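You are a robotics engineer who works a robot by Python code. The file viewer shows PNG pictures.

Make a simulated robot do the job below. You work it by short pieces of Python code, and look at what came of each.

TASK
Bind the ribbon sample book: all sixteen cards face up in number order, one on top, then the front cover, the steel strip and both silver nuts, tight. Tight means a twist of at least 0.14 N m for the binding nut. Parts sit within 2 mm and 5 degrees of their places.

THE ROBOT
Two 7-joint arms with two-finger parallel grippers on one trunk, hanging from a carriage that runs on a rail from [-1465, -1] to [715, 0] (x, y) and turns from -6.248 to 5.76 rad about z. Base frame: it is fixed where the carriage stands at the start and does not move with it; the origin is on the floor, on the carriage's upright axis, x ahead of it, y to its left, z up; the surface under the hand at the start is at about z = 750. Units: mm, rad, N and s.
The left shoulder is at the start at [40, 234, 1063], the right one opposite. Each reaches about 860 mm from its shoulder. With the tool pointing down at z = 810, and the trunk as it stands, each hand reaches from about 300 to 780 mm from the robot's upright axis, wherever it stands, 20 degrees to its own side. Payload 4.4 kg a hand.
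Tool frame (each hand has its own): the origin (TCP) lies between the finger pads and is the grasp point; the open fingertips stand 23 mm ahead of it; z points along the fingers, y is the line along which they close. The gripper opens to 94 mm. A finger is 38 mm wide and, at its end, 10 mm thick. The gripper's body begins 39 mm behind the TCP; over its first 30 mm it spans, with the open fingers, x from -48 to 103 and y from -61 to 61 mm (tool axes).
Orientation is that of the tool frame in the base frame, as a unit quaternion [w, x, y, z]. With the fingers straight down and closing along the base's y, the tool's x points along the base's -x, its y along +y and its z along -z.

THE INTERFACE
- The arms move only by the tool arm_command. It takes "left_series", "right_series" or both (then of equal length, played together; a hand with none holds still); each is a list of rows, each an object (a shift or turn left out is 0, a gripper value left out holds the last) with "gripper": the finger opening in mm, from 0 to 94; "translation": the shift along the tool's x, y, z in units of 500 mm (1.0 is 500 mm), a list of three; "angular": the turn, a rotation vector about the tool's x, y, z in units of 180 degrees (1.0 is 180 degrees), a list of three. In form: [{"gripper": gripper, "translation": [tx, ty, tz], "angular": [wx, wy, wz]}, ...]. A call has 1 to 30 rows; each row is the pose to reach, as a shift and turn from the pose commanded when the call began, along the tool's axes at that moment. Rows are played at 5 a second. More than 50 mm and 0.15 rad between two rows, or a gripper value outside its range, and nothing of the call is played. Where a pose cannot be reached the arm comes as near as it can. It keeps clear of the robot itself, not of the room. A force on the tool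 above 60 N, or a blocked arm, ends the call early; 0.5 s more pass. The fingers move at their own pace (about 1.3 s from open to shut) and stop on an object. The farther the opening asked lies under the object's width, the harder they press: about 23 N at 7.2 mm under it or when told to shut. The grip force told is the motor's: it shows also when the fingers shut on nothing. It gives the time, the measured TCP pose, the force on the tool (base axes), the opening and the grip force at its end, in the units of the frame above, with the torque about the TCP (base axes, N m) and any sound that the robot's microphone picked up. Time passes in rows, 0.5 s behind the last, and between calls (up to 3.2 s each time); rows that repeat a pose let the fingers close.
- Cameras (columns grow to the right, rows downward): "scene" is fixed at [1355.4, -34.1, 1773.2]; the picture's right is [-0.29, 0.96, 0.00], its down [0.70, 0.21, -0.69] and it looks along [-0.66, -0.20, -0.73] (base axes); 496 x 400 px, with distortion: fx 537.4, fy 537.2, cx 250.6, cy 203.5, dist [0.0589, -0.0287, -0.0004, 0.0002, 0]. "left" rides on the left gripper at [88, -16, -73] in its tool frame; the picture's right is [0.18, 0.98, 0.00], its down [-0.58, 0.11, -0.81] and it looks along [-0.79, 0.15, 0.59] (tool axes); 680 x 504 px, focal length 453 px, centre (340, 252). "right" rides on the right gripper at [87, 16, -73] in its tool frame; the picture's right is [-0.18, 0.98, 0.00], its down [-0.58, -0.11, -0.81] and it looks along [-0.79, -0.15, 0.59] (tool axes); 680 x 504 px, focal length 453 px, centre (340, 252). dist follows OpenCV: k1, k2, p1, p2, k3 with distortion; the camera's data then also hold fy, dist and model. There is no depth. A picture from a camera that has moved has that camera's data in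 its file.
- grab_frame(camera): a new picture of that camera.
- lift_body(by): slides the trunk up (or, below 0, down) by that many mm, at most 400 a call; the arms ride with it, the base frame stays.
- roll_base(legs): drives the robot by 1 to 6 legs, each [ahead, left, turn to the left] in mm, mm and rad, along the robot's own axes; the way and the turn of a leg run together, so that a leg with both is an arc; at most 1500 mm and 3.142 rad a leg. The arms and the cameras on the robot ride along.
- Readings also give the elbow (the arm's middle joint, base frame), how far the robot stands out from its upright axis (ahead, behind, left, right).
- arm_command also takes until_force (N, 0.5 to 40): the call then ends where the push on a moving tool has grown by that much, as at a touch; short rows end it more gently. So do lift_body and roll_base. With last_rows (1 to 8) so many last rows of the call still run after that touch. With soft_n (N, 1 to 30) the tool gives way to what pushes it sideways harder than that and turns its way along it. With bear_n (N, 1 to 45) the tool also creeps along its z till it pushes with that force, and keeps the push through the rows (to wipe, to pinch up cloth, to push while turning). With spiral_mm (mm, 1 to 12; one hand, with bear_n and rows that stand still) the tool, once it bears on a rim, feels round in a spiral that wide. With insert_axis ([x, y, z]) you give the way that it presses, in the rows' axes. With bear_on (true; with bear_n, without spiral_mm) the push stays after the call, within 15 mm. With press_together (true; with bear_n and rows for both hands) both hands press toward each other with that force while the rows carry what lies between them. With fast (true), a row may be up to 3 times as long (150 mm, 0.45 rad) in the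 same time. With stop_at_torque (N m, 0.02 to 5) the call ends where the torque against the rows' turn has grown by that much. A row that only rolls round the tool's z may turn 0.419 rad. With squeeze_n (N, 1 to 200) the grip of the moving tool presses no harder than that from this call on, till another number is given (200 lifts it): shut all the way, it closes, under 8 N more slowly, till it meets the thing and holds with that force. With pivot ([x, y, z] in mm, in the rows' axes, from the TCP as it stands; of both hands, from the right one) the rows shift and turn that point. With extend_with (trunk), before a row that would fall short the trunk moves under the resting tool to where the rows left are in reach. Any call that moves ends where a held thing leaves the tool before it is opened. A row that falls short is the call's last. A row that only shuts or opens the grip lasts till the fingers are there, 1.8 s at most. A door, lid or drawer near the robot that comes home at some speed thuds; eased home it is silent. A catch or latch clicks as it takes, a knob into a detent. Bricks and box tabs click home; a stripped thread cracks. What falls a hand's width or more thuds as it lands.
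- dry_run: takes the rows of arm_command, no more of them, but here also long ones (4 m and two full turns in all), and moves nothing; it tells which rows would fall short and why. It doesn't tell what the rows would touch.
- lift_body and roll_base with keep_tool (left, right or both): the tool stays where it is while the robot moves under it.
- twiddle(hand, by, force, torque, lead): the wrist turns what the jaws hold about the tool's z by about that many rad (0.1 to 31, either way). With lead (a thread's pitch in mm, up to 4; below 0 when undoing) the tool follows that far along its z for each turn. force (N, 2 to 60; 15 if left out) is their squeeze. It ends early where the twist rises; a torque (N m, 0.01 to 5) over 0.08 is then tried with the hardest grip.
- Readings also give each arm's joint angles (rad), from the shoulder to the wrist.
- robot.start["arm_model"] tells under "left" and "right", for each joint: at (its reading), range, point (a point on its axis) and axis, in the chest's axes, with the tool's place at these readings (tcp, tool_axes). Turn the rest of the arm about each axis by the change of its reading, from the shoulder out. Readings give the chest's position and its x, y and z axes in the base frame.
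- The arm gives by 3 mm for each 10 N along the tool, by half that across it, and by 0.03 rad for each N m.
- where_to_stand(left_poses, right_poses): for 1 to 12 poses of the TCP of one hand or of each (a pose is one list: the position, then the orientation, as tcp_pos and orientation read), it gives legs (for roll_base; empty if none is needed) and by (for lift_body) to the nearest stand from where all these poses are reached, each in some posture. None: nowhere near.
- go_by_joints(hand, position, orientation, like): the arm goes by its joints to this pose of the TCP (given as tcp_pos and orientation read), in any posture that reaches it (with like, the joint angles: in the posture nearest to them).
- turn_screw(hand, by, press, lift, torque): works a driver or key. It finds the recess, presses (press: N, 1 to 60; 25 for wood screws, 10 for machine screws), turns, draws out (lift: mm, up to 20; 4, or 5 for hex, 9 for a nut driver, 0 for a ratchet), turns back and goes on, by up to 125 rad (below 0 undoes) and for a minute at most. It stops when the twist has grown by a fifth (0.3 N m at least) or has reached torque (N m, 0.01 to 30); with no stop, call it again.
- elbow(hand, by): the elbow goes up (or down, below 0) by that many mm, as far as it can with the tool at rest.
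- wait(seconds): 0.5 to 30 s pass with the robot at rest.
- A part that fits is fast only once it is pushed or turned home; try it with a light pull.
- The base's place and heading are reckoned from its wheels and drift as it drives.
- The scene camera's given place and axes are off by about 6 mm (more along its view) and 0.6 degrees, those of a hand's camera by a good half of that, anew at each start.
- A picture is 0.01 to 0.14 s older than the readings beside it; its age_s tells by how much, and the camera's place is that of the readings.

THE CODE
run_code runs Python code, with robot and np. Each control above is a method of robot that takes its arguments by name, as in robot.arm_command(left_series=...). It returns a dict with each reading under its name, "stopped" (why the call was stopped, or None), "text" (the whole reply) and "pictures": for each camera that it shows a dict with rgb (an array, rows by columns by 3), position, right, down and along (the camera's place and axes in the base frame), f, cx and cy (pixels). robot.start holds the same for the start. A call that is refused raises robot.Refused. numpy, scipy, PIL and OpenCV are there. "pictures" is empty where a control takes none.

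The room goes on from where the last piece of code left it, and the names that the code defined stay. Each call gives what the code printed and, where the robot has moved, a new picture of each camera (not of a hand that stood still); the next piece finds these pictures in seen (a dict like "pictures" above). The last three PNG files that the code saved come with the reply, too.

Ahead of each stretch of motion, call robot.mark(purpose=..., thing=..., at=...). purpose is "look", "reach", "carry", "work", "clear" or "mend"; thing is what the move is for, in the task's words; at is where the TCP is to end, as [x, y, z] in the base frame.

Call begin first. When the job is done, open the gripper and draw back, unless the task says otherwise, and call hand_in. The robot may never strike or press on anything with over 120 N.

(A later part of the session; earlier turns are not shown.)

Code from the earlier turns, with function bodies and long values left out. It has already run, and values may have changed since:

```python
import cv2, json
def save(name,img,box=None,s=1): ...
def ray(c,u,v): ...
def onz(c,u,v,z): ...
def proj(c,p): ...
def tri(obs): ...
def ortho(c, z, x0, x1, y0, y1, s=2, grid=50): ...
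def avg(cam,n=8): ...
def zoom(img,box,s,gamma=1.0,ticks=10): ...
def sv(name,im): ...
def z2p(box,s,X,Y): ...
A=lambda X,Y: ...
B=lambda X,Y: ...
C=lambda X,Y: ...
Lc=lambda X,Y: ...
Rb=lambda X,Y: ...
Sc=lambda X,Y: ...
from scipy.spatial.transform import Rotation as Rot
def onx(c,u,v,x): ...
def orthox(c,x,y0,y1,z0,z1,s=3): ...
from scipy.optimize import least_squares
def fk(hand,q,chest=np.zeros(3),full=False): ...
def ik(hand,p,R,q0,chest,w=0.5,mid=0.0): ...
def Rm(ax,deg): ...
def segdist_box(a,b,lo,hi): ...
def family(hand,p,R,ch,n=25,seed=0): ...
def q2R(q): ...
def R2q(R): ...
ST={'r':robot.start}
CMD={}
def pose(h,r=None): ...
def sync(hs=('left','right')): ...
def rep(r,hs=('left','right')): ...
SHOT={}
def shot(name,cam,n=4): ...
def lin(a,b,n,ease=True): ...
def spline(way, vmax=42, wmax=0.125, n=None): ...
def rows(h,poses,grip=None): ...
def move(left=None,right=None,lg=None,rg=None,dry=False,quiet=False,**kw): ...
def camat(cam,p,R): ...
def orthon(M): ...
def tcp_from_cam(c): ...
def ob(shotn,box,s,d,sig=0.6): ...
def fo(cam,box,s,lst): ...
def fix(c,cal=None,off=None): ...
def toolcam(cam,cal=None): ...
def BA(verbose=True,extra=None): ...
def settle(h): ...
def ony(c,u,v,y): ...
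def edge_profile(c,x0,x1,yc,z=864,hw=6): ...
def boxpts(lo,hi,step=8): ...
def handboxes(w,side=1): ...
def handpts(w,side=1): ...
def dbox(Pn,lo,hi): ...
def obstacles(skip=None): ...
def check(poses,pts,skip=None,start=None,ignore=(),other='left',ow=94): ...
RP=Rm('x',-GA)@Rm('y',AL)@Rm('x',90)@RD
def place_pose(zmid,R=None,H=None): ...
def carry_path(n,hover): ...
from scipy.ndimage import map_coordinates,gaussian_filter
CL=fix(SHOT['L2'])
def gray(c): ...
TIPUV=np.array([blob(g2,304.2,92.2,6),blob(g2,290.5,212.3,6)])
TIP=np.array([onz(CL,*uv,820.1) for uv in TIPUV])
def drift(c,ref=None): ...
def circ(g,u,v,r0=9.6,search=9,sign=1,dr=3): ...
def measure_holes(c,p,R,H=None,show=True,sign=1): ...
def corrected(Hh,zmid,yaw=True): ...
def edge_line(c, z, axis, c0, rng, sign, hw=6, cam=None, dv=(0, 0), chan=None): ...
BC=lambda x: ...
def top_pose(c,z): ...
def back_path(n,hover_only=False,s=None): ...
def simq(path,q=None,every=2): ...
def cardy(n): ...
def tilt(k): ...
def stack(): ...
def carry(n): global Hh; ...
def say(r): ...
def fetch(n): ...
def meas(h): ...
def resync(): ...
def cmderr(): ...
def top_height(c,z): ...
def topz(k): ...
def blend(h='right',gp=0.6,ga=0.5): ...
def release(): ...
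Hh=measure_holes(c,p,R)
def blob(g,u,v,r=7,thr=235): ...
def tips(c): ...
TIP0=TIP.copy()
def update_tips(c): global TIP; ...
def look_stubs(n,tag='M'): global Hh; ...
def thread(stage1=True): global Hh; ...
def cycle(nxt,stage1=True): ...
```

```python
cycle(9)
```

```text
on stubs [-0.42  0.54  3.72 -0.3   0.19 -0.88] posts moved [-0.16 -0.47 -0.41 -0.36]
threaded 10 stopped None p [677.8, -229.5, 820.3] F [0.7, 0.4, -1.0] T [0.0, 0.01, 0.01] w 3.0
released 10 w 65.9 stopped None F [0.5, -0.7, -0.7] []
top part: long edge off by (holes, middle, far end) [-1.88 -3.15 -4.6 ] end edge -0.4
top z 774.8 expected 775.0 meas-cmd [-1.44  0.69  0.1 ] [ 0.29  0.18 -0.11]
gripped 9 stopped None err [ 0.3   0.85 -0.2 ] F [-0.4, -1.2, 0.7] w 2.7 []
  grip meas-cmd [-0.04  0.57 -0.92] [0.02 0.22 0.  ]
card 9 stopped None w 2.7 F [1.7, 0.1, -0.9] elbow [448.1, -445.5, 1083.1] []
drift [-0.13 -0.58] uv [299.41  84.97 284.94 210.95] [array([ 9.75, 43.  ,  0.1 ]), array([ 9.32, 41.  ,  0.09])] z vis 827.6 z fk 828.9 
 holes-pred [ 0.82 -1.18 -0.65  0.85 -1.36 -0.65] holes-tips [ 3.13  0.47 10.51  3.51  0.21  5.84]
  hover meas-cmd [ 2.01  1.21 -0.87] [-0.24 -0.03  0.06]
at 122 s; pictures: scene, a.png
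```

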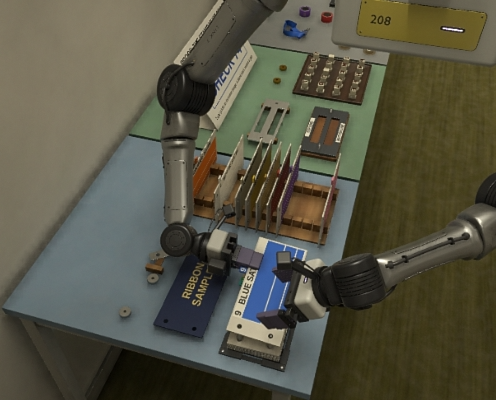

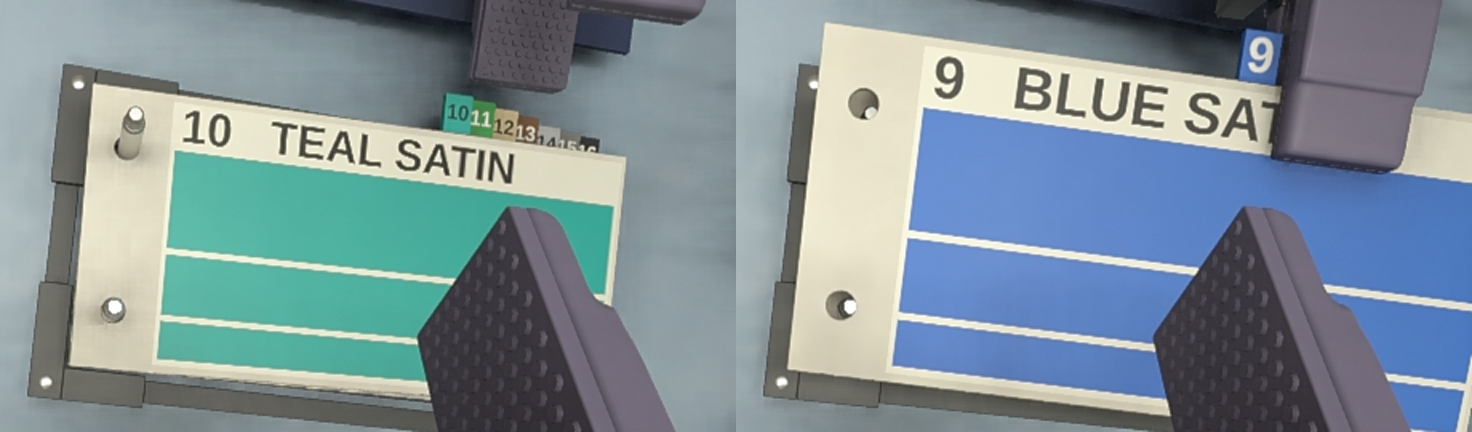

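```python
BIAS=np.array([-1.0,0.3,0]);cycle(8)
```

```text
on stubs [ 0.47 -1.34  1.96  0.68 -1.61 -2.72] posts moved [-0.14 -0.59 -0.35 -0.46]
on stubs [-1.35  0.86  2.12 -1.44  0.49 -2.64] posts moved [-0.05 -0.48 -0.36 -0.44]
threaded 9 stopped None p [675.3, -231.0, 822.9] F [0.2, 0.1, -0.1] T [-0.05, 0.02, 0.02] w 2.7
released 9 w 64.7 stopped None F [0.0, -0.7, 0.1] []
top part: long edge off by (holes, middle, far end) [-1.26 -4.04 -7.24] end edge -0.33
top z 778.0 expected 778.2 meas-cmd [ 1.68 -2.56  2.09] [0.26 0.1  0.05]
gripped 8 stopped None err [-0.2   2.25 -1.2 ] F [-0.4, -0.5, -0.1] w 2.5 []
  grip meas-cmd [-0.29  1.07 -1.15] [-0.21 -0.28  0.12]
card 8 stopped None w 2.5 F [-0.3, 0.4, -1.5] elbow [444.9, -443.6, 1085.9] []
drift [-0.41 -0.24] uv [303.67  84.8  289.8  211.46] [array([ 9.73, 44.  ,  0.09]), array([ 9.3 , 48.  ,  0.09])] z vis 829.2 z fk 830.1 
 holes-pred [ 1.02 -1.76 -0.47  0.48 -1.9  -0.47] holes-tips [ 1.03  0.49 11.71  1.03  0.29  7.36]
  hover meas-cmd [ 0.58  2.03 -0.8 ] [ 0.1  -0.24 -0.14]
at 137 s; pictures: scene, a.png
```

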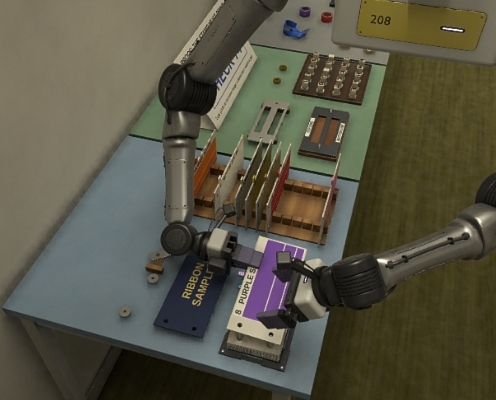

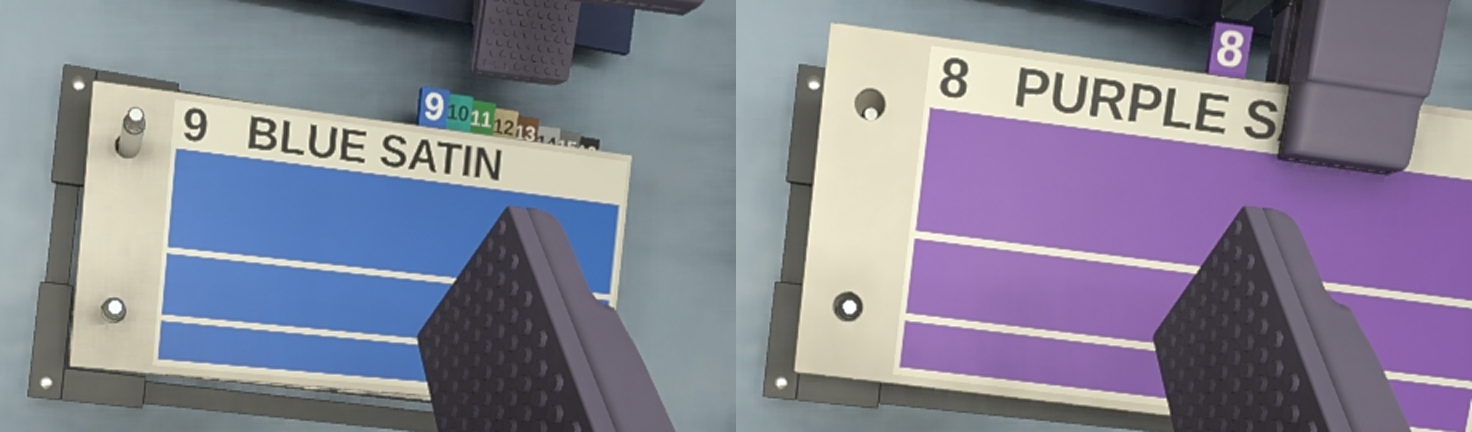

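```python
def soft(Hh,zmid,gain):
    H=Hh.copy();H[:,:2]=TIP[:,:2]+gain*(Hh-TIP)[:,:2];return corrected(H,zmid) if gain==1 else (lambda t:t)(_soft(Hh,zmid,gain))
def _soft(Hh,zmid,gain):
    p0,R0_=CMD['right'];m=Hh.mean(0);d=Hh[1]-Hh[0];t=TIP[1]-TIP[0]
    a=gain*np.degrees(np.arctan2(t[1],t[0])-np.arctan2(d[1],d[0]));Rz=Rm('z',a)
    tg=np.r_[m[:2]+gain*(TIP.mean(0)-m)[:2],zmid]
    return Rz@(p0-m)+tg,Rz@R0_
def thread(stage1=True):
    global Hh
    n=ST['held'];k=16-n;top=topz(k)
    robot.mark(purpose='carry',thing='card %d'%n,at=[676,-229,820])
    zf=max(801.5,top+(8.5 if k<13 else 7.5 if k<14 else 7.0))
    assert np.abs(Hh-TIP)[:,:2].max()<5
    if stage1:
        z0=Hh[:,2].mean();a=_soft(Hh,max(z0-3,min(z0,826.5)),0.8);b=_soft(Hh,819.5,0.8)
        r=move(right=[a]+lin(a,b,2,False),until_force=4,quiet=True)
        if r['stopped']: return False
        e=look_stubs(n)
    else: e=np.linalg.norm((Hh-TIP)[:,:2],axis=1).max()
    if e>3.0: return False
    z0=Hh[:,2].mean();a=_soft(Hh,z0-1,0.6);b=_soft(Hh,zf,0.6)
    r=move(right=[a]+lin(a,b,4,False),until_force=5,quiet=True)
    print('threaded',n,'stopped',r['stopped'],'p',r['right_tcp_pos'],'F',r['right_wrist_force'],'T',r['right_wrist_torque'],'w',r['right_gripper_width'])
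    return r['stopped'] is None and np.linalg.norm(r['right_wrist_force'])<4 and abs(r['right_wrist_torque'][1])<0.15
_blend=blend
def blend(h='right',gp=0.25,ga=0.25): return _blend(h,min(gp,0.25),min(ga,0.25))
cycle(7)
```

```text
on stubs [-0.53  0.14  1.47 -0.66 -0.14 -2.97] posts moved [-0.1  -0.64 -0.28 -0.54]
threaded 8 stopped None p [675.3, -228.3, 820.2] F [-0.2, 0.1, -0.7] T [-0.05, 0.0, -0.05] w 2.5
released 8 w 53.2 stopped None F [0.4, -0.1, -0.1] []
top part: long edge off by (holes, middle, far end) [-1.28 -4.08 -7.3 ] end edge -0.33
top z 781.0 expected 781.4 meas-cmd [-0.33 -1.25  1.11] [-0.1   0.17 -0.  ]
gripped 7 stopped None err [-1.6   1.45 -0.1 ] F [0.2, 0.3, 0.5] w 2.7 []
  grip meas-cmd [-0.72  1.31  0.12] [-0.03  0.1  -0.05]
card 7 stopped None w 2.7 F [0.3, -0.2, -0.3] elbow [442.6, -444.4, 1082.7] []
drift [-0.31 -0.39] uv [303.16  87.28 289.04 213.81] [array([ 9.68, 48.  ,  0.08]), array([ 9.3 , 48.  ,  0.11])] z vis 829.1 z fk 830.5 
 holes-pred [ 1.68 -0.59 -0.69  1.49 -0.78 -0.69] holes-tips [ 1.13  1.88 11.89  1.32  1.58  7.57]
  hover meas-cmd [0.2  1.72 0.39] [ 0.12 -0.    0.02]
at 151 s; pictures: scene, a.png
```

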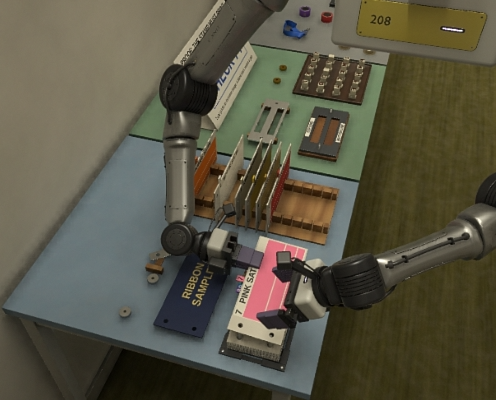

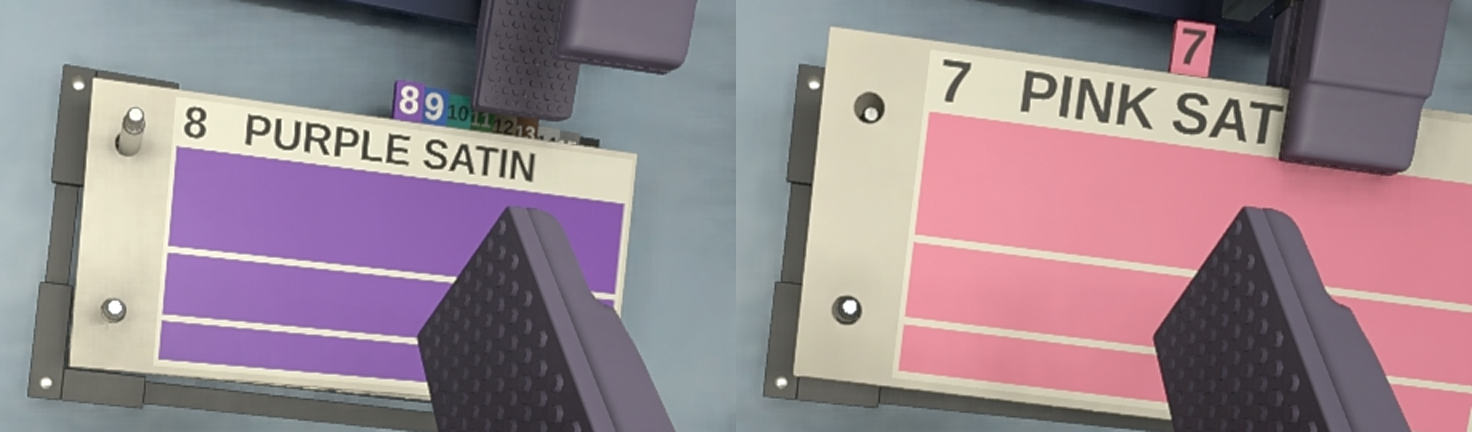

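```python
def release():
    n=ST['held'];k=16-n;top=topz(k);t=CMD['right'];zt=meas('right')[0][2]
    w=float(np.clip(2*(zt-13-3-top),12,70));back=36
    robot.mark(purpose='clear',thing='card %d'%n,at=(t[0]+[0,-back,3]).round().tolist())
    e=(t[0]+[0,-back,3],t[1])
    r=move(right=[t]+lin(t,e,3),rg=w,quiet=True);ST['held']=None
    print('released',n,'w',r['right_gripper_width'],'stopped',r['stopped'],'F',r['right_wrist_force'],say(r))
    c=shot('D%d'%n,'left',3);z=top_height(c,topz(k+1));top_pose(c,topz(k+1));print('top z',round(z,1),'expected',round(topz(k+1),1),'meas-cmd',*blend())
    return c,z-topz(k+1)
BIAS=np.array([-1.6,-0.3,0]);cycle(6)
```

```text
on stubs [ 0.84 -0.07  0.35  0.88 -0.37 -4.01] posts moved [-0.16 -0.59 -0.32 -0.43]
threaded 7 stopped None p [674.4, -230.8, 822.2] F [2.4, 2.1, -1.0] T [-0.01, 0.04, 0.1] w 2.7
released 7 w 49.7 stopped None F [-0.1, 0.3, -1.0] []
top part: long edge off by (holes, middle, far end) [-1.69 -3.08 -4.67] end edge -0.37
top z 784.2 expected 784.6 meas-cmd [ 0.82 -0.81 -0.31] [ 0.06 -0.1   0.15]
gripped 6 stopped None err [-1.3  0.8 -1. ] F [0.1, -0.8, 0.3] w 2.8 []
  grip meas-cmd [-0.73  0.66 -0.5 ] [ 0.04  0.02 -0.2 ]
t 166.0 stopped: stopped in row 18 (right hand): the force on the tool passed its limit at 63 N (the readings are from after the stop); the commanded pose is now the measured one
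  right p [ 630.5 -241.5  879.9] F [-8.6 -3.5 -0.7] T [-0.31  0.98 -0.26] w 28.1 gf 22.8 elb [ 409. -509. 1132.] q [ 0.01  0.88 -0.79  1.54  2.33 -0.96 -0.35]
  > right joints allow a turn about the tool's z of: [3.665, -2.793]
  > stops so far: 1, the hardest at 63 N
  > stopped in row 18 (right hand): the force on the tool passed its limit at 63 N (the readings are from after the stop); the commanded pose is now the measured one
card 6 stopped stopped in row 18 (right hand): the force on the tool passed its limit at 63 N (the readings are from after the stop); the commanded pose is now the measured one w 28.1 F [-8.6, -3.5, -0.7] elbow [408.9, -508.8, 1132.1] []
drift [-3.25  0.3 ] uv [399.81  42.72 381.21 176.03] [array([ 8.27, 30.  ,  0.6 ]), array([ 9.55, 35.  ,  1.08])] z vis 839.6 z fk 838.3 
 holes-pred [ 6.25 -2.21  0.66  3.82 -2.08  0.66] holes-tips [-41.67 -20.92  28.6  -44.19 -23.74   9.15]
  hover meas-cmd [-0.08 -0.7   0.82] [ 0.03 -0.19 -0.03]
at 166 s; hardest force stop 63 N; pictures: scene, right, a.png
```

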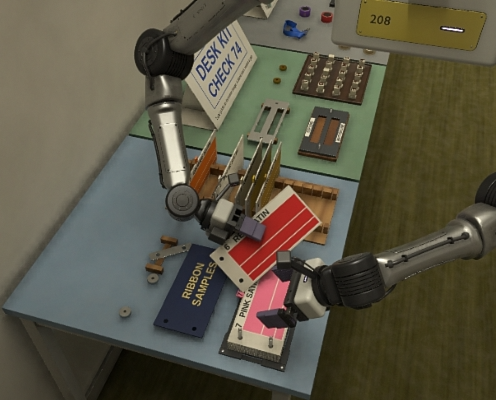

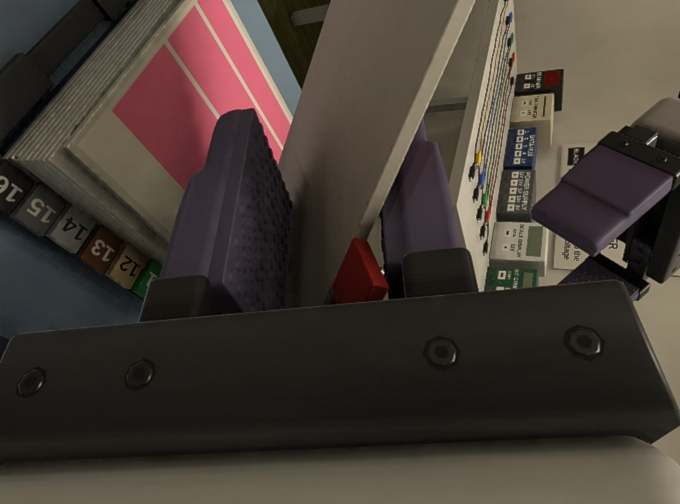

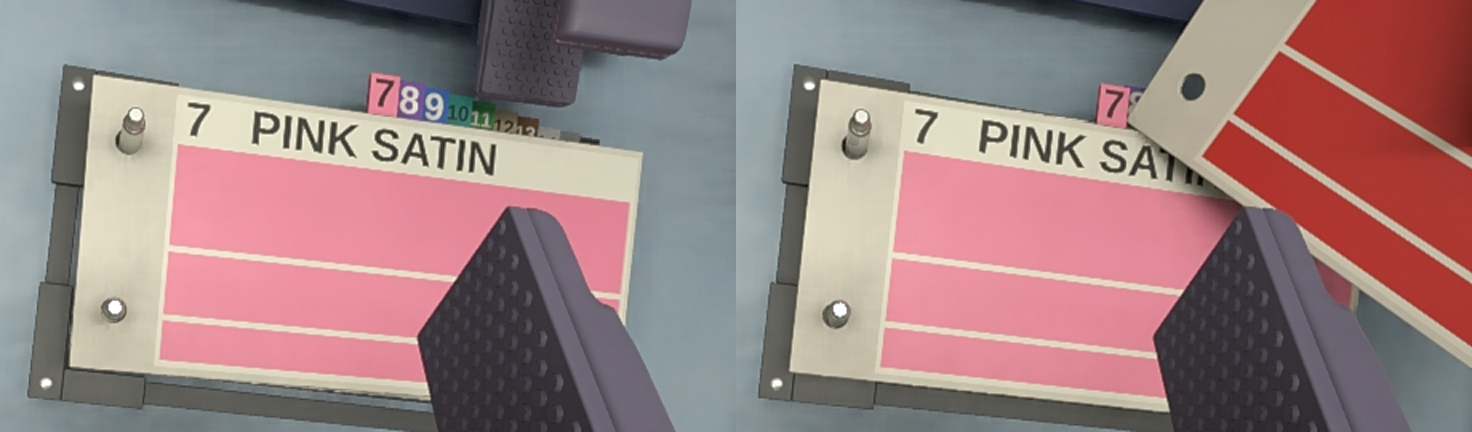

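```python
cS=shot('XS','scene',8);cL=shot('XL','left',5);cR=shot('XR','right',5)
print(ST['r']['text']);p,R=meas('right');print(p,R)
sv('a.png',zoom(cS['rgb'],(160,160,340,380),6,0.75))
sv('b.png',zoom(cL['rgb'],(220,0,680,310),3.2,0.8,20))
sv('c.png',zoom(cR['rgb'],(0,0,520,340),2.8,0.55,20))
```

```text
clock: 166.0
left_tcp_pos: [808.1, -134.1, 943.6]
left_orientation: [-0.309, -0.635, 0.637, -0.311]
left_wrist_force: [0.1, 0.0, -0.1]
left_wrist_torque: [0.02, 0.0, -0.02]
left_gripper_width: 93.8
left_gripper_force: 0.1
left_joint angles: [0.546, 0.056, -0.955, 1.267, 1.166, -0.927, 2.182]
left_elbow: [586.8, 233.5, 1074.0]
right_tcp_pos: [630.5, -241.5, 879.9]
right_orientation: [-0.057, 0.07, 0.805, 0.587]
right_wrist_force: [-8.6, -3.5, -0.7]
right_wrist_torque: [-0.31, 0.98, -0.26]
right_gripper_width: 28.1
right_gripper_force: 22.8
right_joint angles: [0.009, 0.883, -0.791, 1.536, 2.332, -0.962, -0.346]
right_elbow: [408.9, -508.8, 1132.1]
right joints allow a turn about the tool's z of: [3.665, -2.793]
trunk travel left (down, up): [-524.0, 246.0]
robot x, y, heading: [340.5, -1.1, 0.009]
stands out: [530.0, 94.0, 309.0, 592.0]
chest position: [335.4, 0.3, 1386.1]
chest axes: [[1.0, 0.0065, -0.0017], [-0.0065, 1.0, -0.0005], [0.0017, 0.0005, 1.0]]
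stops so far: 1, the hardest at 63 N
stopped in row 18 (right hand): the force on the tool passed its limit at 63 N (the readings are from after the stop); the commanded pose is now the measured one
[ 630.42 -242.2   880.72] [[-0.98  0.18 -0.01]
 [ 0.05  0.3   0.95]
 [ 0.17  0.94 -0.3 ]]
at 166 s; pictures: a.png, b.png, c.png
```

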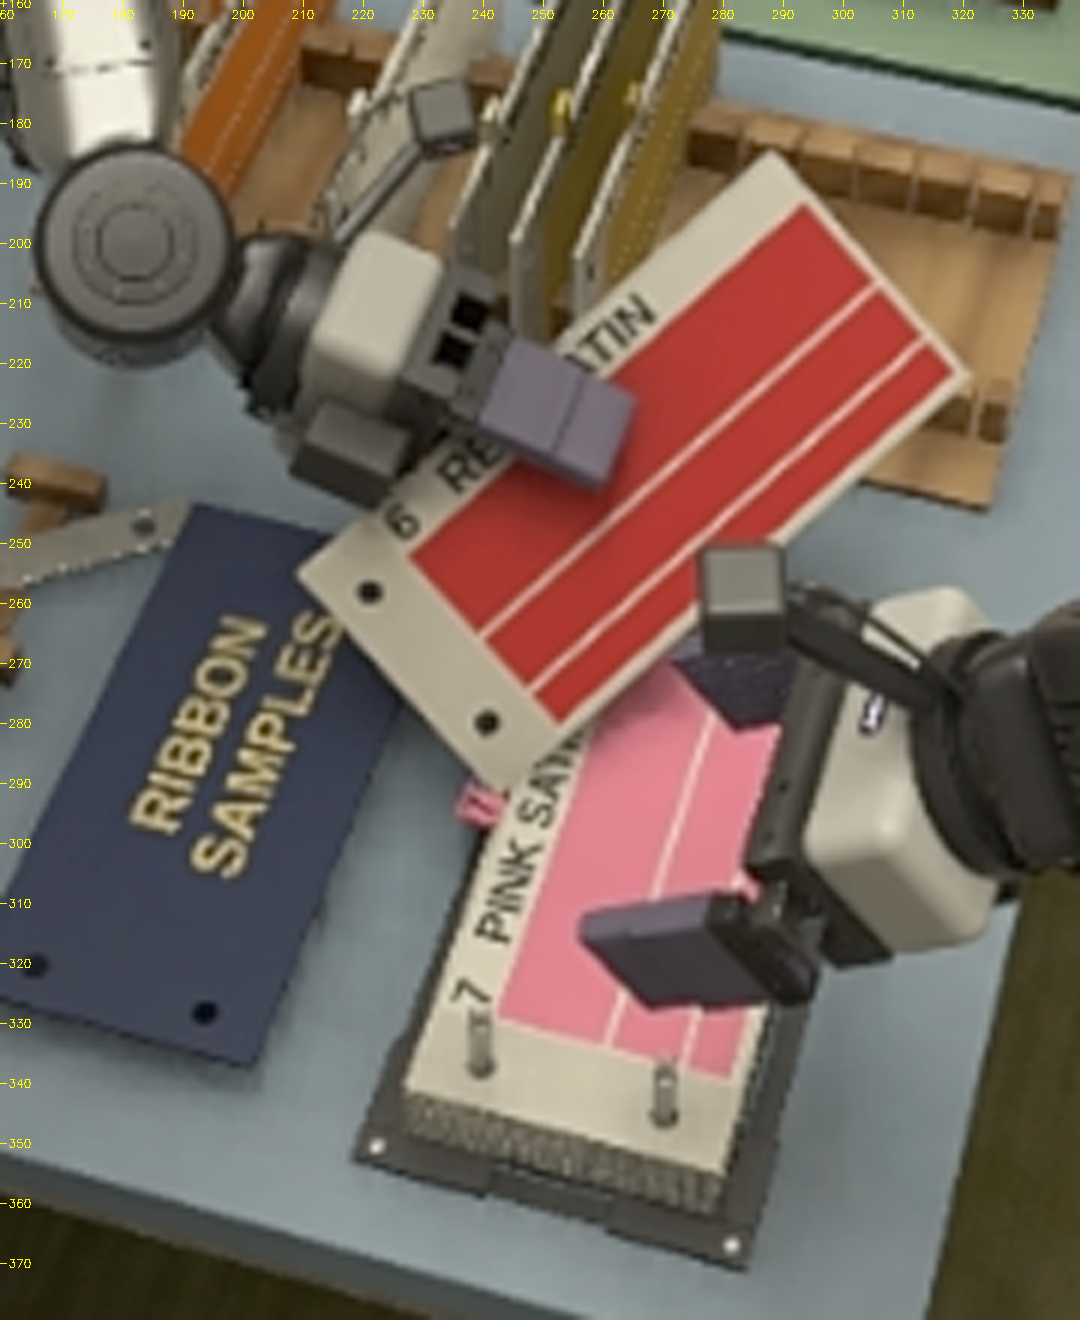

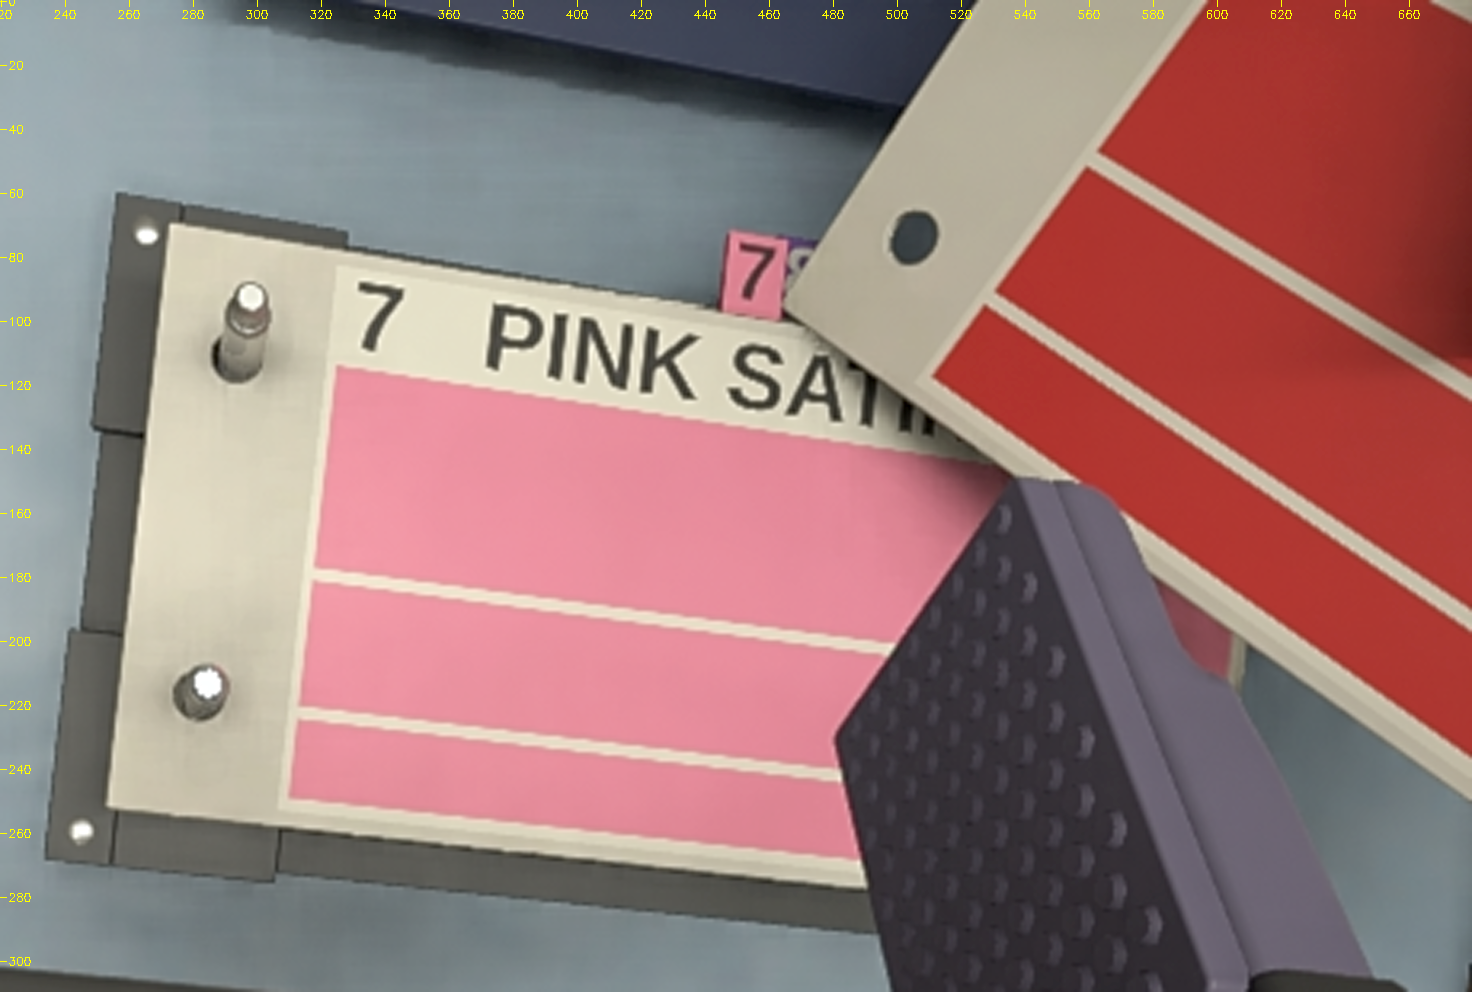

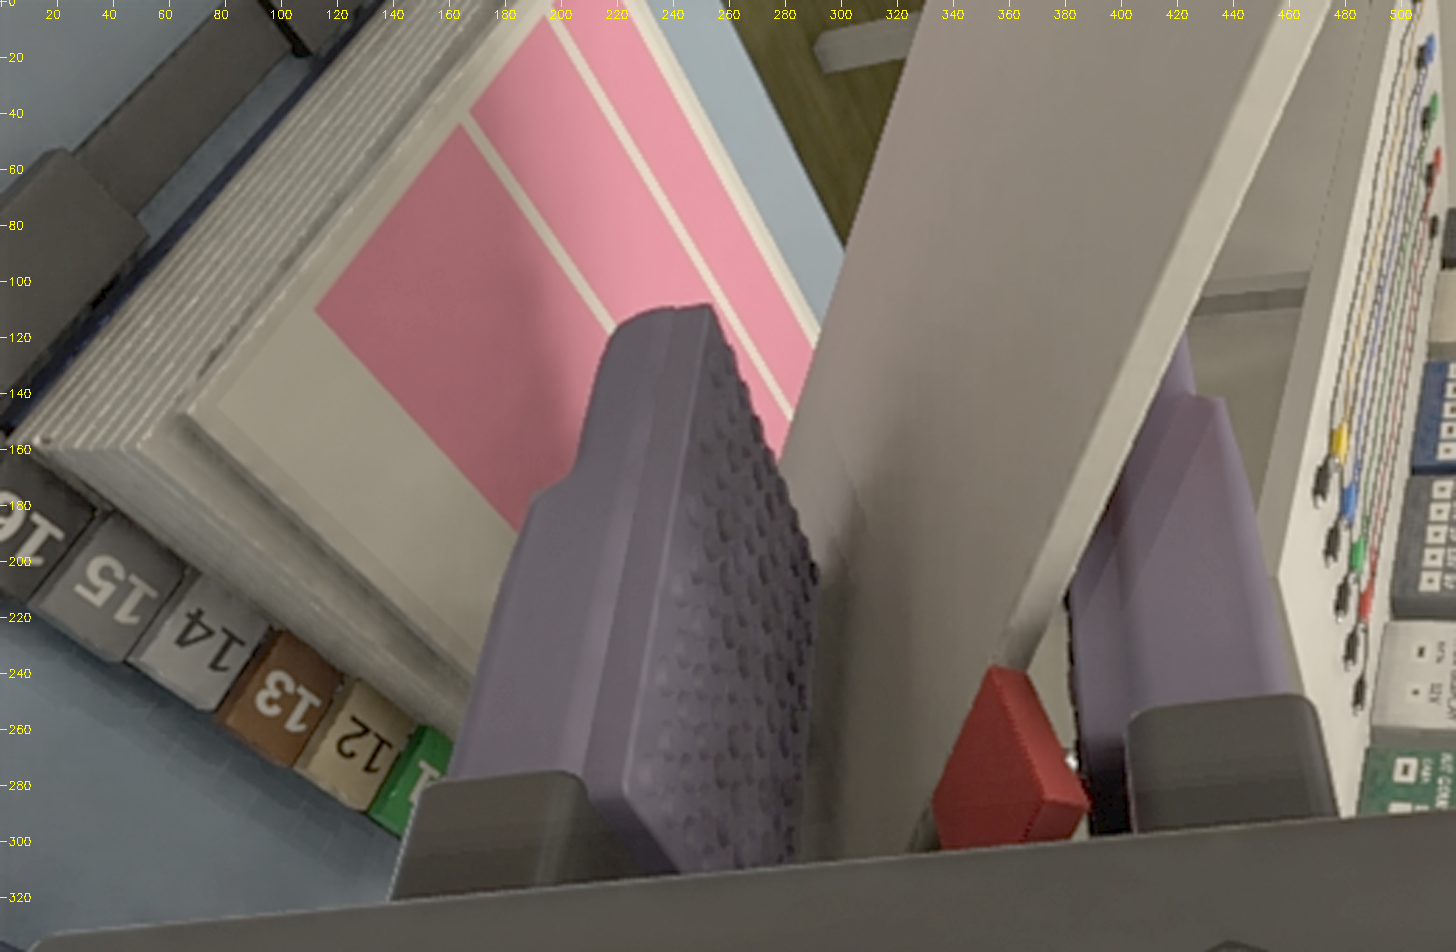

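```python
# card frame: origin between the holes on the face, x toward the hole end, y toward the bottom edge, z out of the face
CF={'h1':(0,-32,0),'h2':(0,32,0),'ht':(15,-55,0),'hb':(15,55,0),'ft':(-215,-55,0),'fb':(-215,55,0)}
def fitcard(obs,p0,R0_,extra=None):
    def f(x):
        R=Rot.from_rotvec(x[3:]).as_matrix()@R0_
        e=np.concatenate([(proj(c,R@np.array(CF[k] if isinstance(k,str) else k,float)+x[:3])-uv)*w for c,k,uv,w in obs])
        return e if extra is None else np.r_[e,extra(x[:3],R)]
    s=least_squares(f,np.r_[p0,0,0,0]);print('res',s.fun.round(1));return s.x[:3],Rot.from_rotvec(s.x[3:]).as_matrix()@R0_
fS=fix(cS);fL=fix(cL);fR=fix(cR)
Z=lambda X,Y:np.array(z2p((160,160),6,X,Y));ZL=lambda X,Y:np.array(z2p((220,0),3.2,X,Y))
obs=[(fS,'ht',Z(297,572),1),(fS,'ft',Z(773,150),1),(fS,'fb',Z(972,375),1),(fS,'h1',Z(370,593),1),(fS,'h2',Z(486,722),1),(fL,'hb',ZL(784,305),.7),(fL,'h2',ZL(914,238),.7)]
pc,Rc=fitcard(obs,np.array([700,-280,820.]),Rm('z',-25)@Rm('y',30))
for k in CF: print(k,Rc@np.array(CF[k])+pc,'tool',R.T@(Rc@np.array(CF[k])+pc-p))
print('TCP in card',Rc.T@(p-pc));print('tool axes in card\n',Rc.T@R);print('normal',Rc[:,2],np.degrees(np.arccos(Rc[:,2]@R[:,1])))
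```

```text
res [ 0.3  0.4 -0.3  0.2  0.1  0.2  0.3  0.1  0.6  0.2 -0.1 -0.1  0.4 -0.3]
h1 [ 685.76 -291.84  836.81] tool [-64.24 -46.32 -34.36]
h2 [ 704.29 -241.37  802.09] tool [-86.07 -60.4   24.13]
ht [ 689.05 -318.59  842.09] tool [-67.82 -48.84 -61.47]
hb [ 720.9  -231.84  782.41] tool [-105.33  -73.04   39.07]
ft [ 536.43 -186.61  952.49] tool [107.32  67.41  31.86]
fb [568.27 -99.87 892.81] tool [ 69.81  43.21 132.39]
TCP in card [-86.28 -32.69   3.07]
tool axes in card
 [[-0.76 -0.51 -0.41]
 [-0.34 -0.22  0.91]
 [-0.55  0.83 -0.  ]]
normal [0.69 0.22 0.69] 33.451898992635066
at 166 s; pictures: none, as the robot has not moved
```

```python
def onplane(c,uv,p0,n):
    d=ray(c,*uv);return c['position']+d*((p0-c['position'])@n)/(d@n)
im=zoom(cS['rgb'],(200,190,275,265),16,0.6).copy()
def dr(P_,col):
    uv=(proj(fS,P_)-[200,190]+.5)*16;cv2.polylines(im,[uv.round().astype(np.int32)],True,col,1)
T=lambda a:np.array(a,float)@R.T+p
dr(T([(-48,16,-39),(-26,16,-39),(-26,16,-75),(-48,16,-75)]),(255,255,0))
dr(T([(-48,16,-39),(-48,-16,-39),(-48,-16,-75),(-48,16,-75)]),(255,255,0))
dr(T([(-26,47,-39),(26,47,-39),(26,47,-57),(-26,47,-57)]),(0,255,255))
dr(T([(-19,28,23),(19,28,23),(19,28,-28),(-19,28,-28)]),(0,255,0))
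dr(np.array([Rc@np.array(CF[k])+pc for k in('ht','ft','fb','hb')]),(0,0,255))
sv('a.png',im)
c=SHOT['H16c'];ph=np.array([676.3,-228.4,820.6])
im=zoom(c['rgb'],(460,0,680,150),6,0.5).copy()
for a in ([(-48,16,-39),(-26,16,-39),(-26,-16,-39),(-48,-16,-39)],[(-26,47,-39),(26,47,-39),(26,-47,-39),(-26,-47,-39)]):
    uv=(proj(CL,np.array(a,float)@RP.T+ph)-[460,0]+.5)*6;cv2.polylines(im,[uv.round().astype(np.int32)],True,(255,255,0),1)
sv('b.png',im)
```

```text
at 166 s; pictures: a.png, b.png
```

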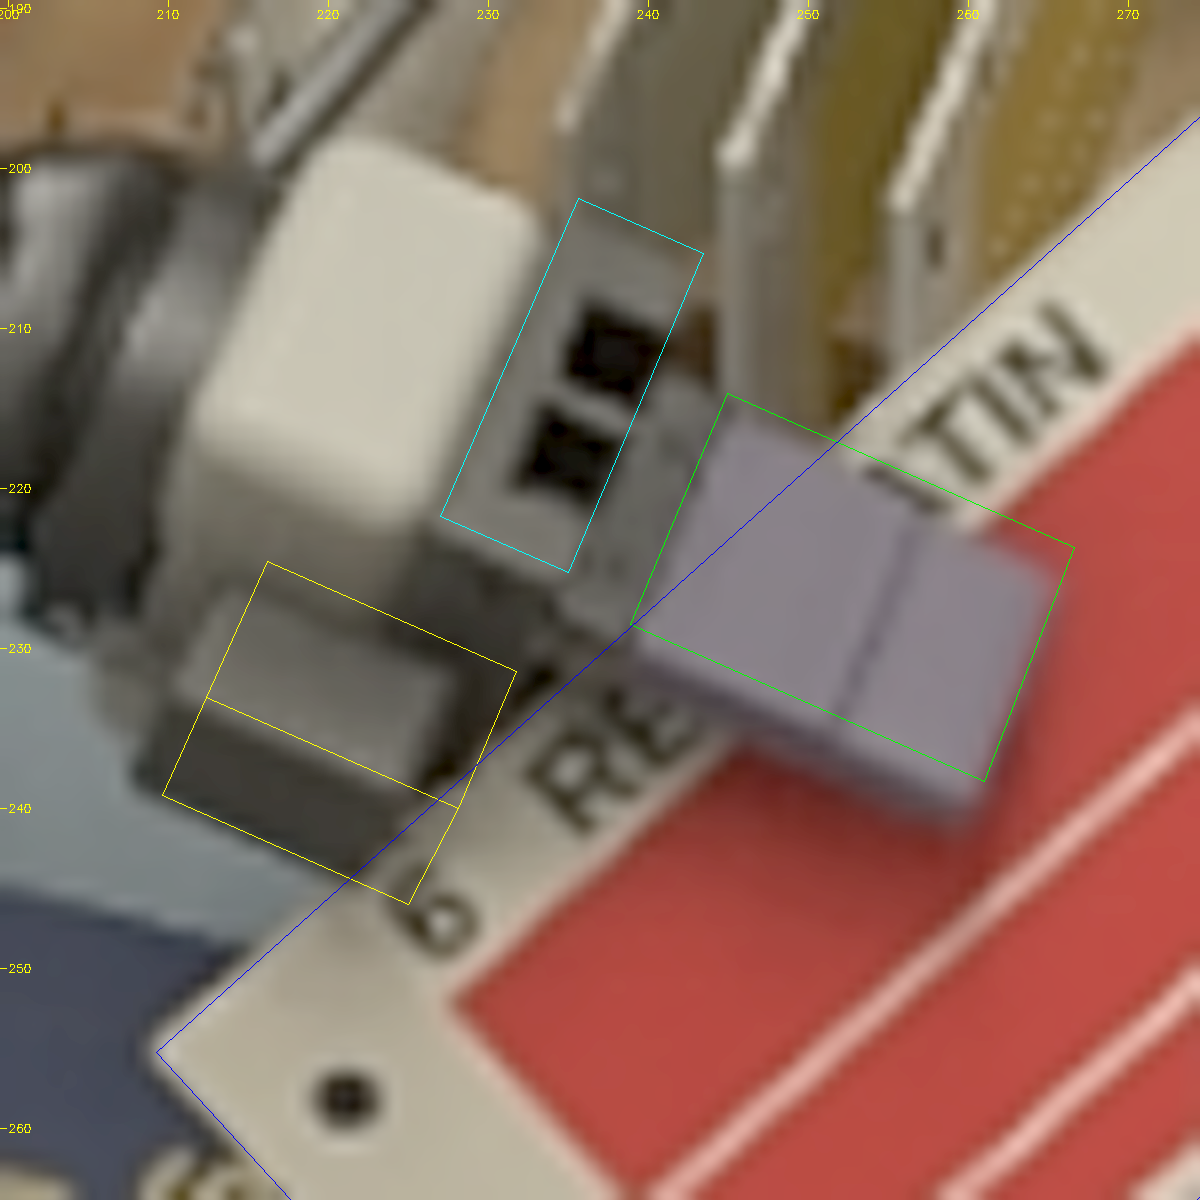

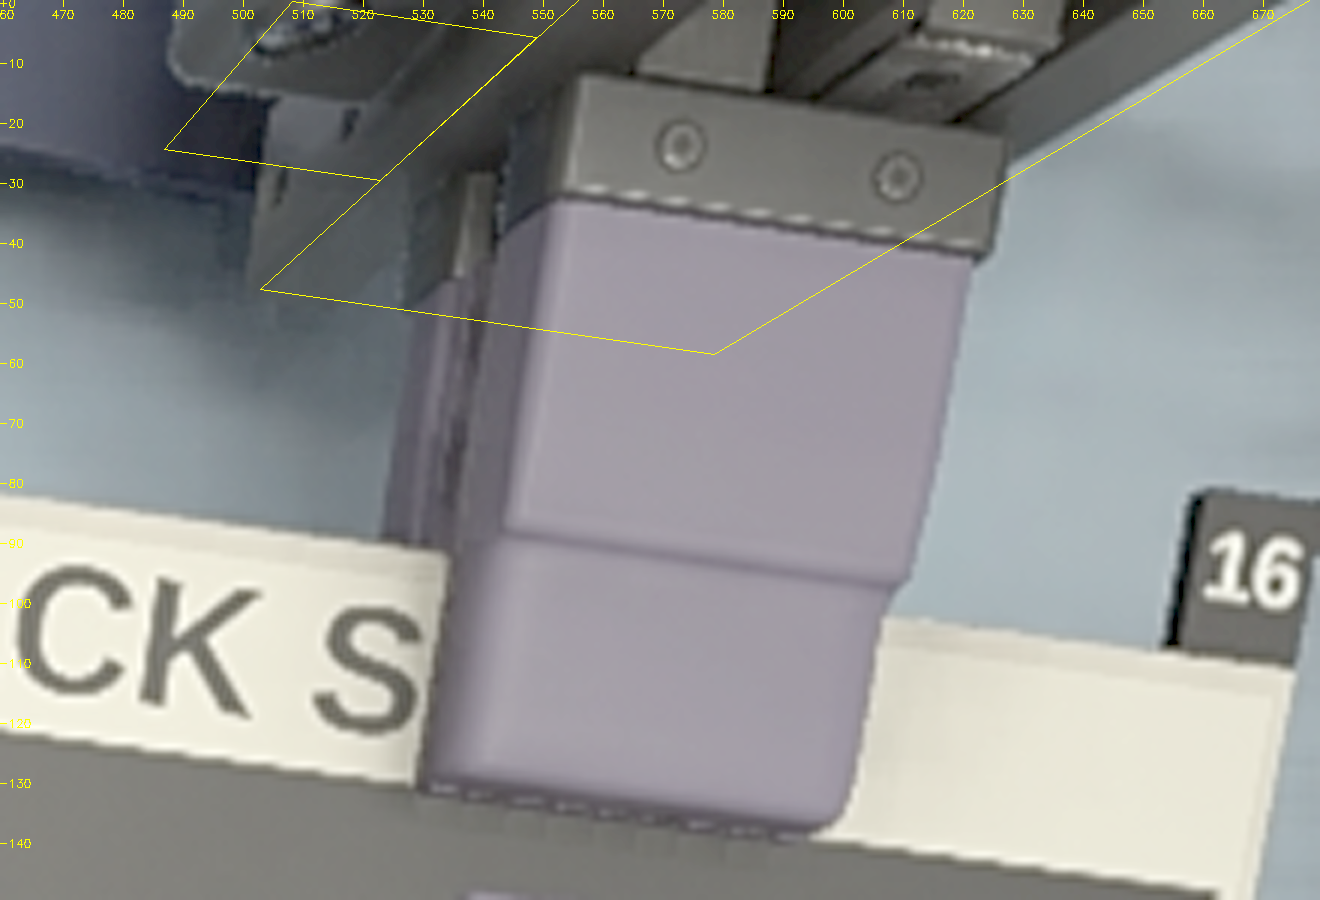

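```python
CMD['right']=(p.copy(),R.copy())
n_=Rc[:,2];pm=p-4.0*n_;away=(p-(Rc@np.array(CF['hb'])+pc));away/=np.linalg.norm(away)
t=(pm+6*away,R@Rm('z',32))
robot.mark(purpose='mend',thing='card 6',at=t[0].round().tolist())
r=move(right=lin(CMD['right'],t,10,False),until_force=10)
cS=shot('XS2','scene',8);cL=shot('XL2','left',4);cR=shot('XR2','right',4)
sv('a.png',zoom(cS['rgb'],(160,160,340,380),6,0.75))
sv('b.png',zoom(cL['rgb'],(220,0,680,310),2.4,0.8,20))
```

```text
t 168.6 stopped: None
  right p [ 624.7 -241.4  881.5] F [ 0.7  0.6 -0.5] T [-0.01  0.    0.  ] w 2.7 gf 23.0 elb [ 414. -518. 1142.] q [ 0.04  0.92 -0.89  1.55  2.43 -0.92  0.11]
  > right joints allow a turn about the tool's z of: [3.142, -3.316]
  > stops so far: 1, the hardest at 63 N
  err right [ 1.09  2.15 -0.86] [ 0.88 -1.88  0.23]
at 169 s; pictures: scene, right, a.png, b.png
```

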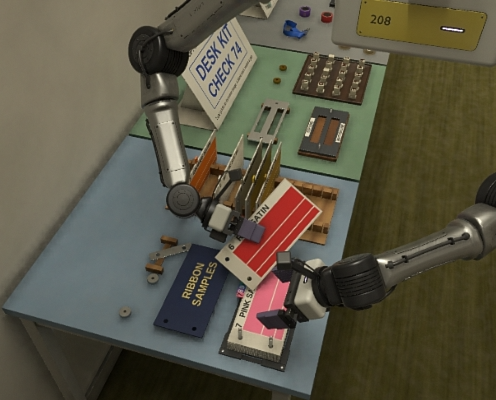

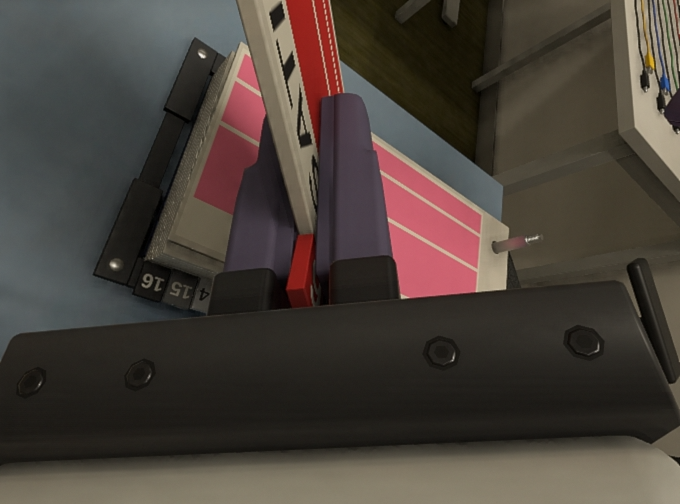

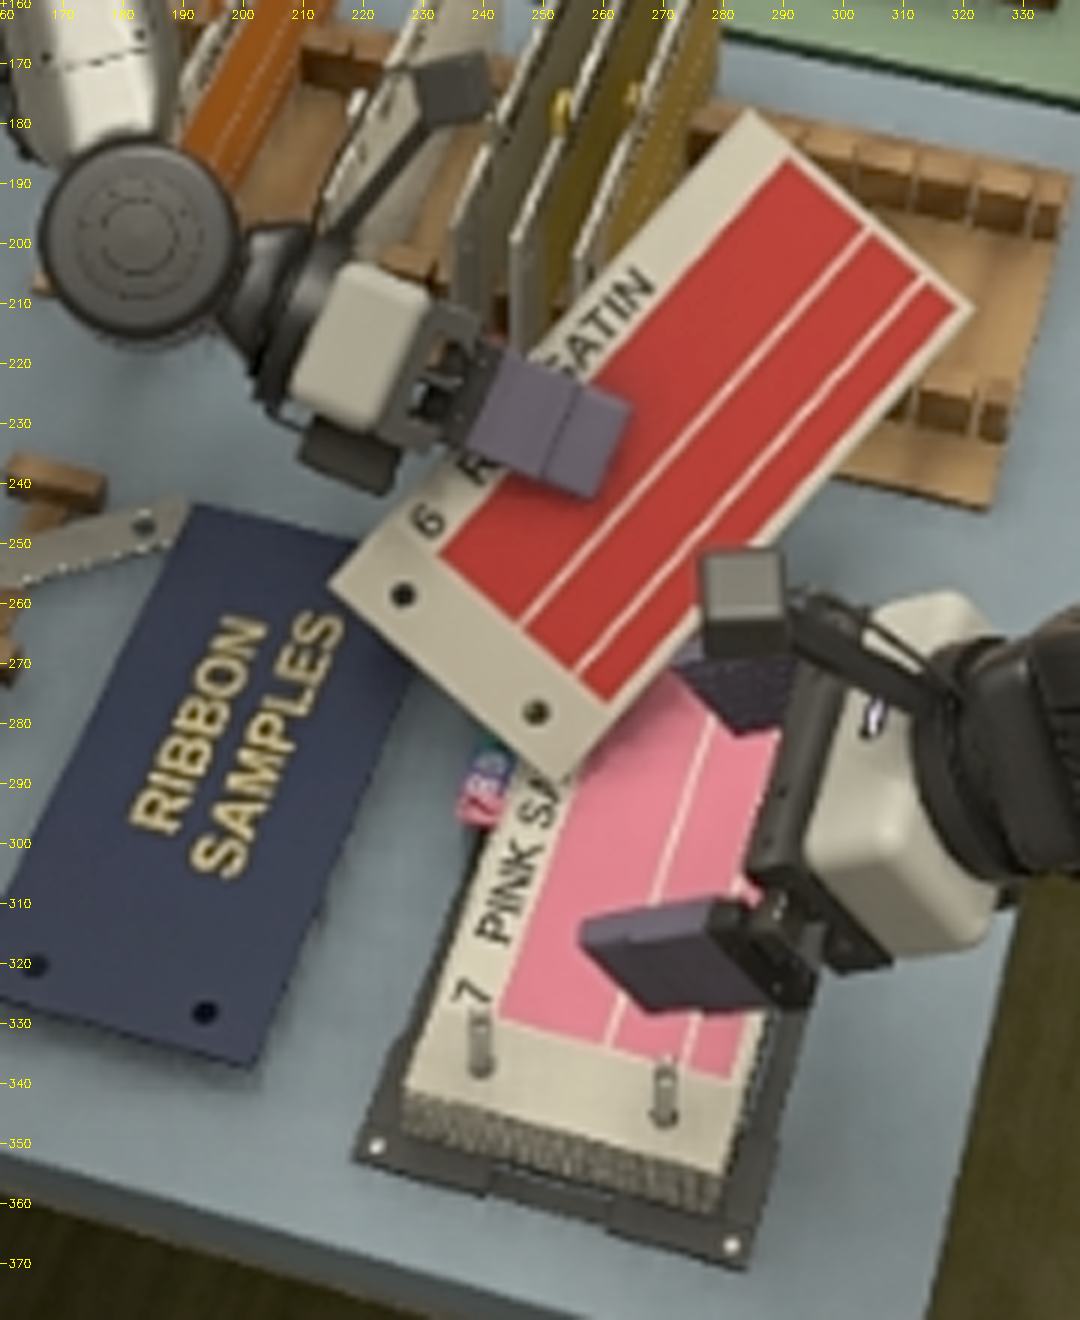

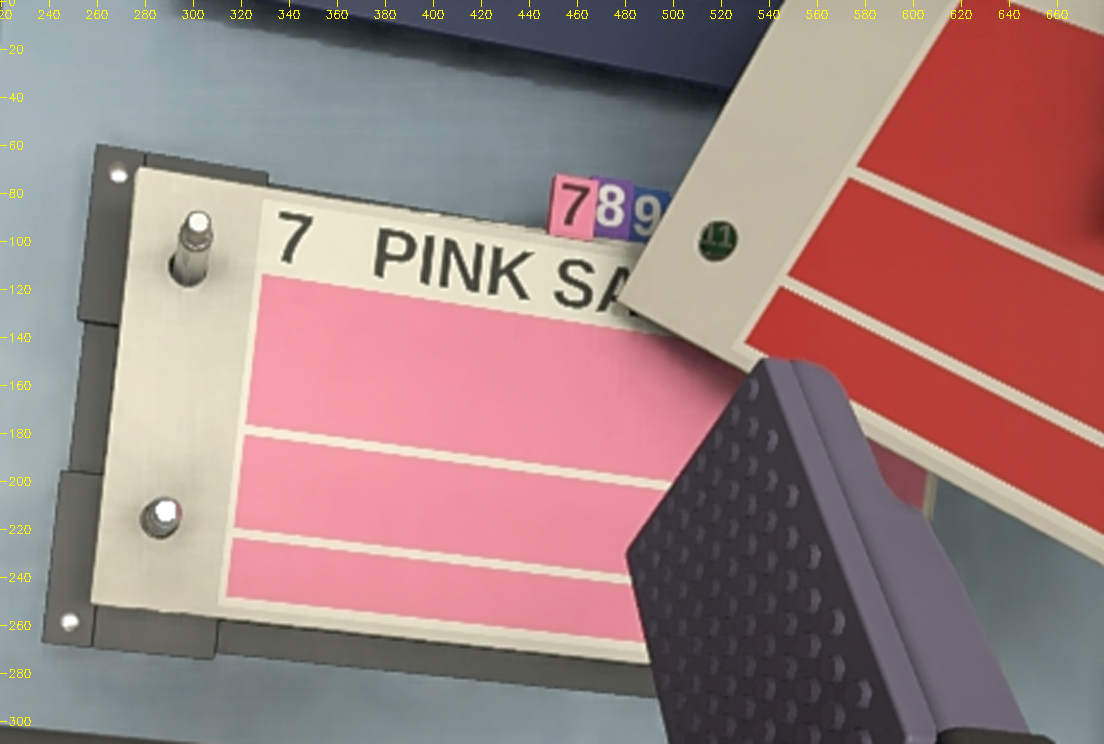

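```python
p,R=meas('right');CMD['right']=(p.copy(),R.copy())
fS=fix(cS);fL=fix(cL);ZL=lambda X,Y:np.array(z2p((220,0),2.4,X,Y))
obs=[(fS,'ht',Z(327,583),1),(fS,'ft',Z(750,108),1),(fS,'fb',Z(976,310),1),(fS,'h1',Z(403,596),1),(fS,'h2',Z(537,712),1),(fL,'hb',ZL(620,300),.7),(fL,'h2',ZL(718,241),.7)]
pc,Rc=fitcard(obs,pc,Rc,lambda a,B:np.r_[(B.T@R[:,1])[:2]/0.005,((B.T@(p-a))[2]+1.5)/1.0])
print('TCP in card',Rc.T@(p-pc));print('tool axes in card\n',Rc.T@R)
for k in CF: print(k,Rc@np.array(CF[k])+pc)
CT=(R.T@(pc-p),R.T@Rc)   # card in tool
sv('a.png',zoom(cS['rgb'],(270,165,345,255),14,0.75))
sv('b.png',zoom(SHOT['R3']['rgb'],(300,110,470,200),8,0.6))
```

```text
res [ 0.4  0.1  0.  -0.2  0.1 -0.4  0.3 -0.3  0.1 -0.2 -0.7 -0.1  0.2 -0.2 -0.1 -0.1  0.2]
TCP in card [-81.29 -32.24  -1.28]
tool axes in card
 [[-0.95 -0.   -0.3 ]
 [-0.3  -0.    0.95]
 [-0.    1.    0.  ]]
h1 [ 685.74 -279.04  841.45]
h2 [ 700.49 -224.31  811.74]
ht [ 691.34 -305.74  844.59]
hb [ 716.69 -211.67  793.53]
ft [ 524.22 -197.98  960.16]
fb [ 549.57 -103.9   909.1 ]
at 169 s; pictures: a.png, b.png
```

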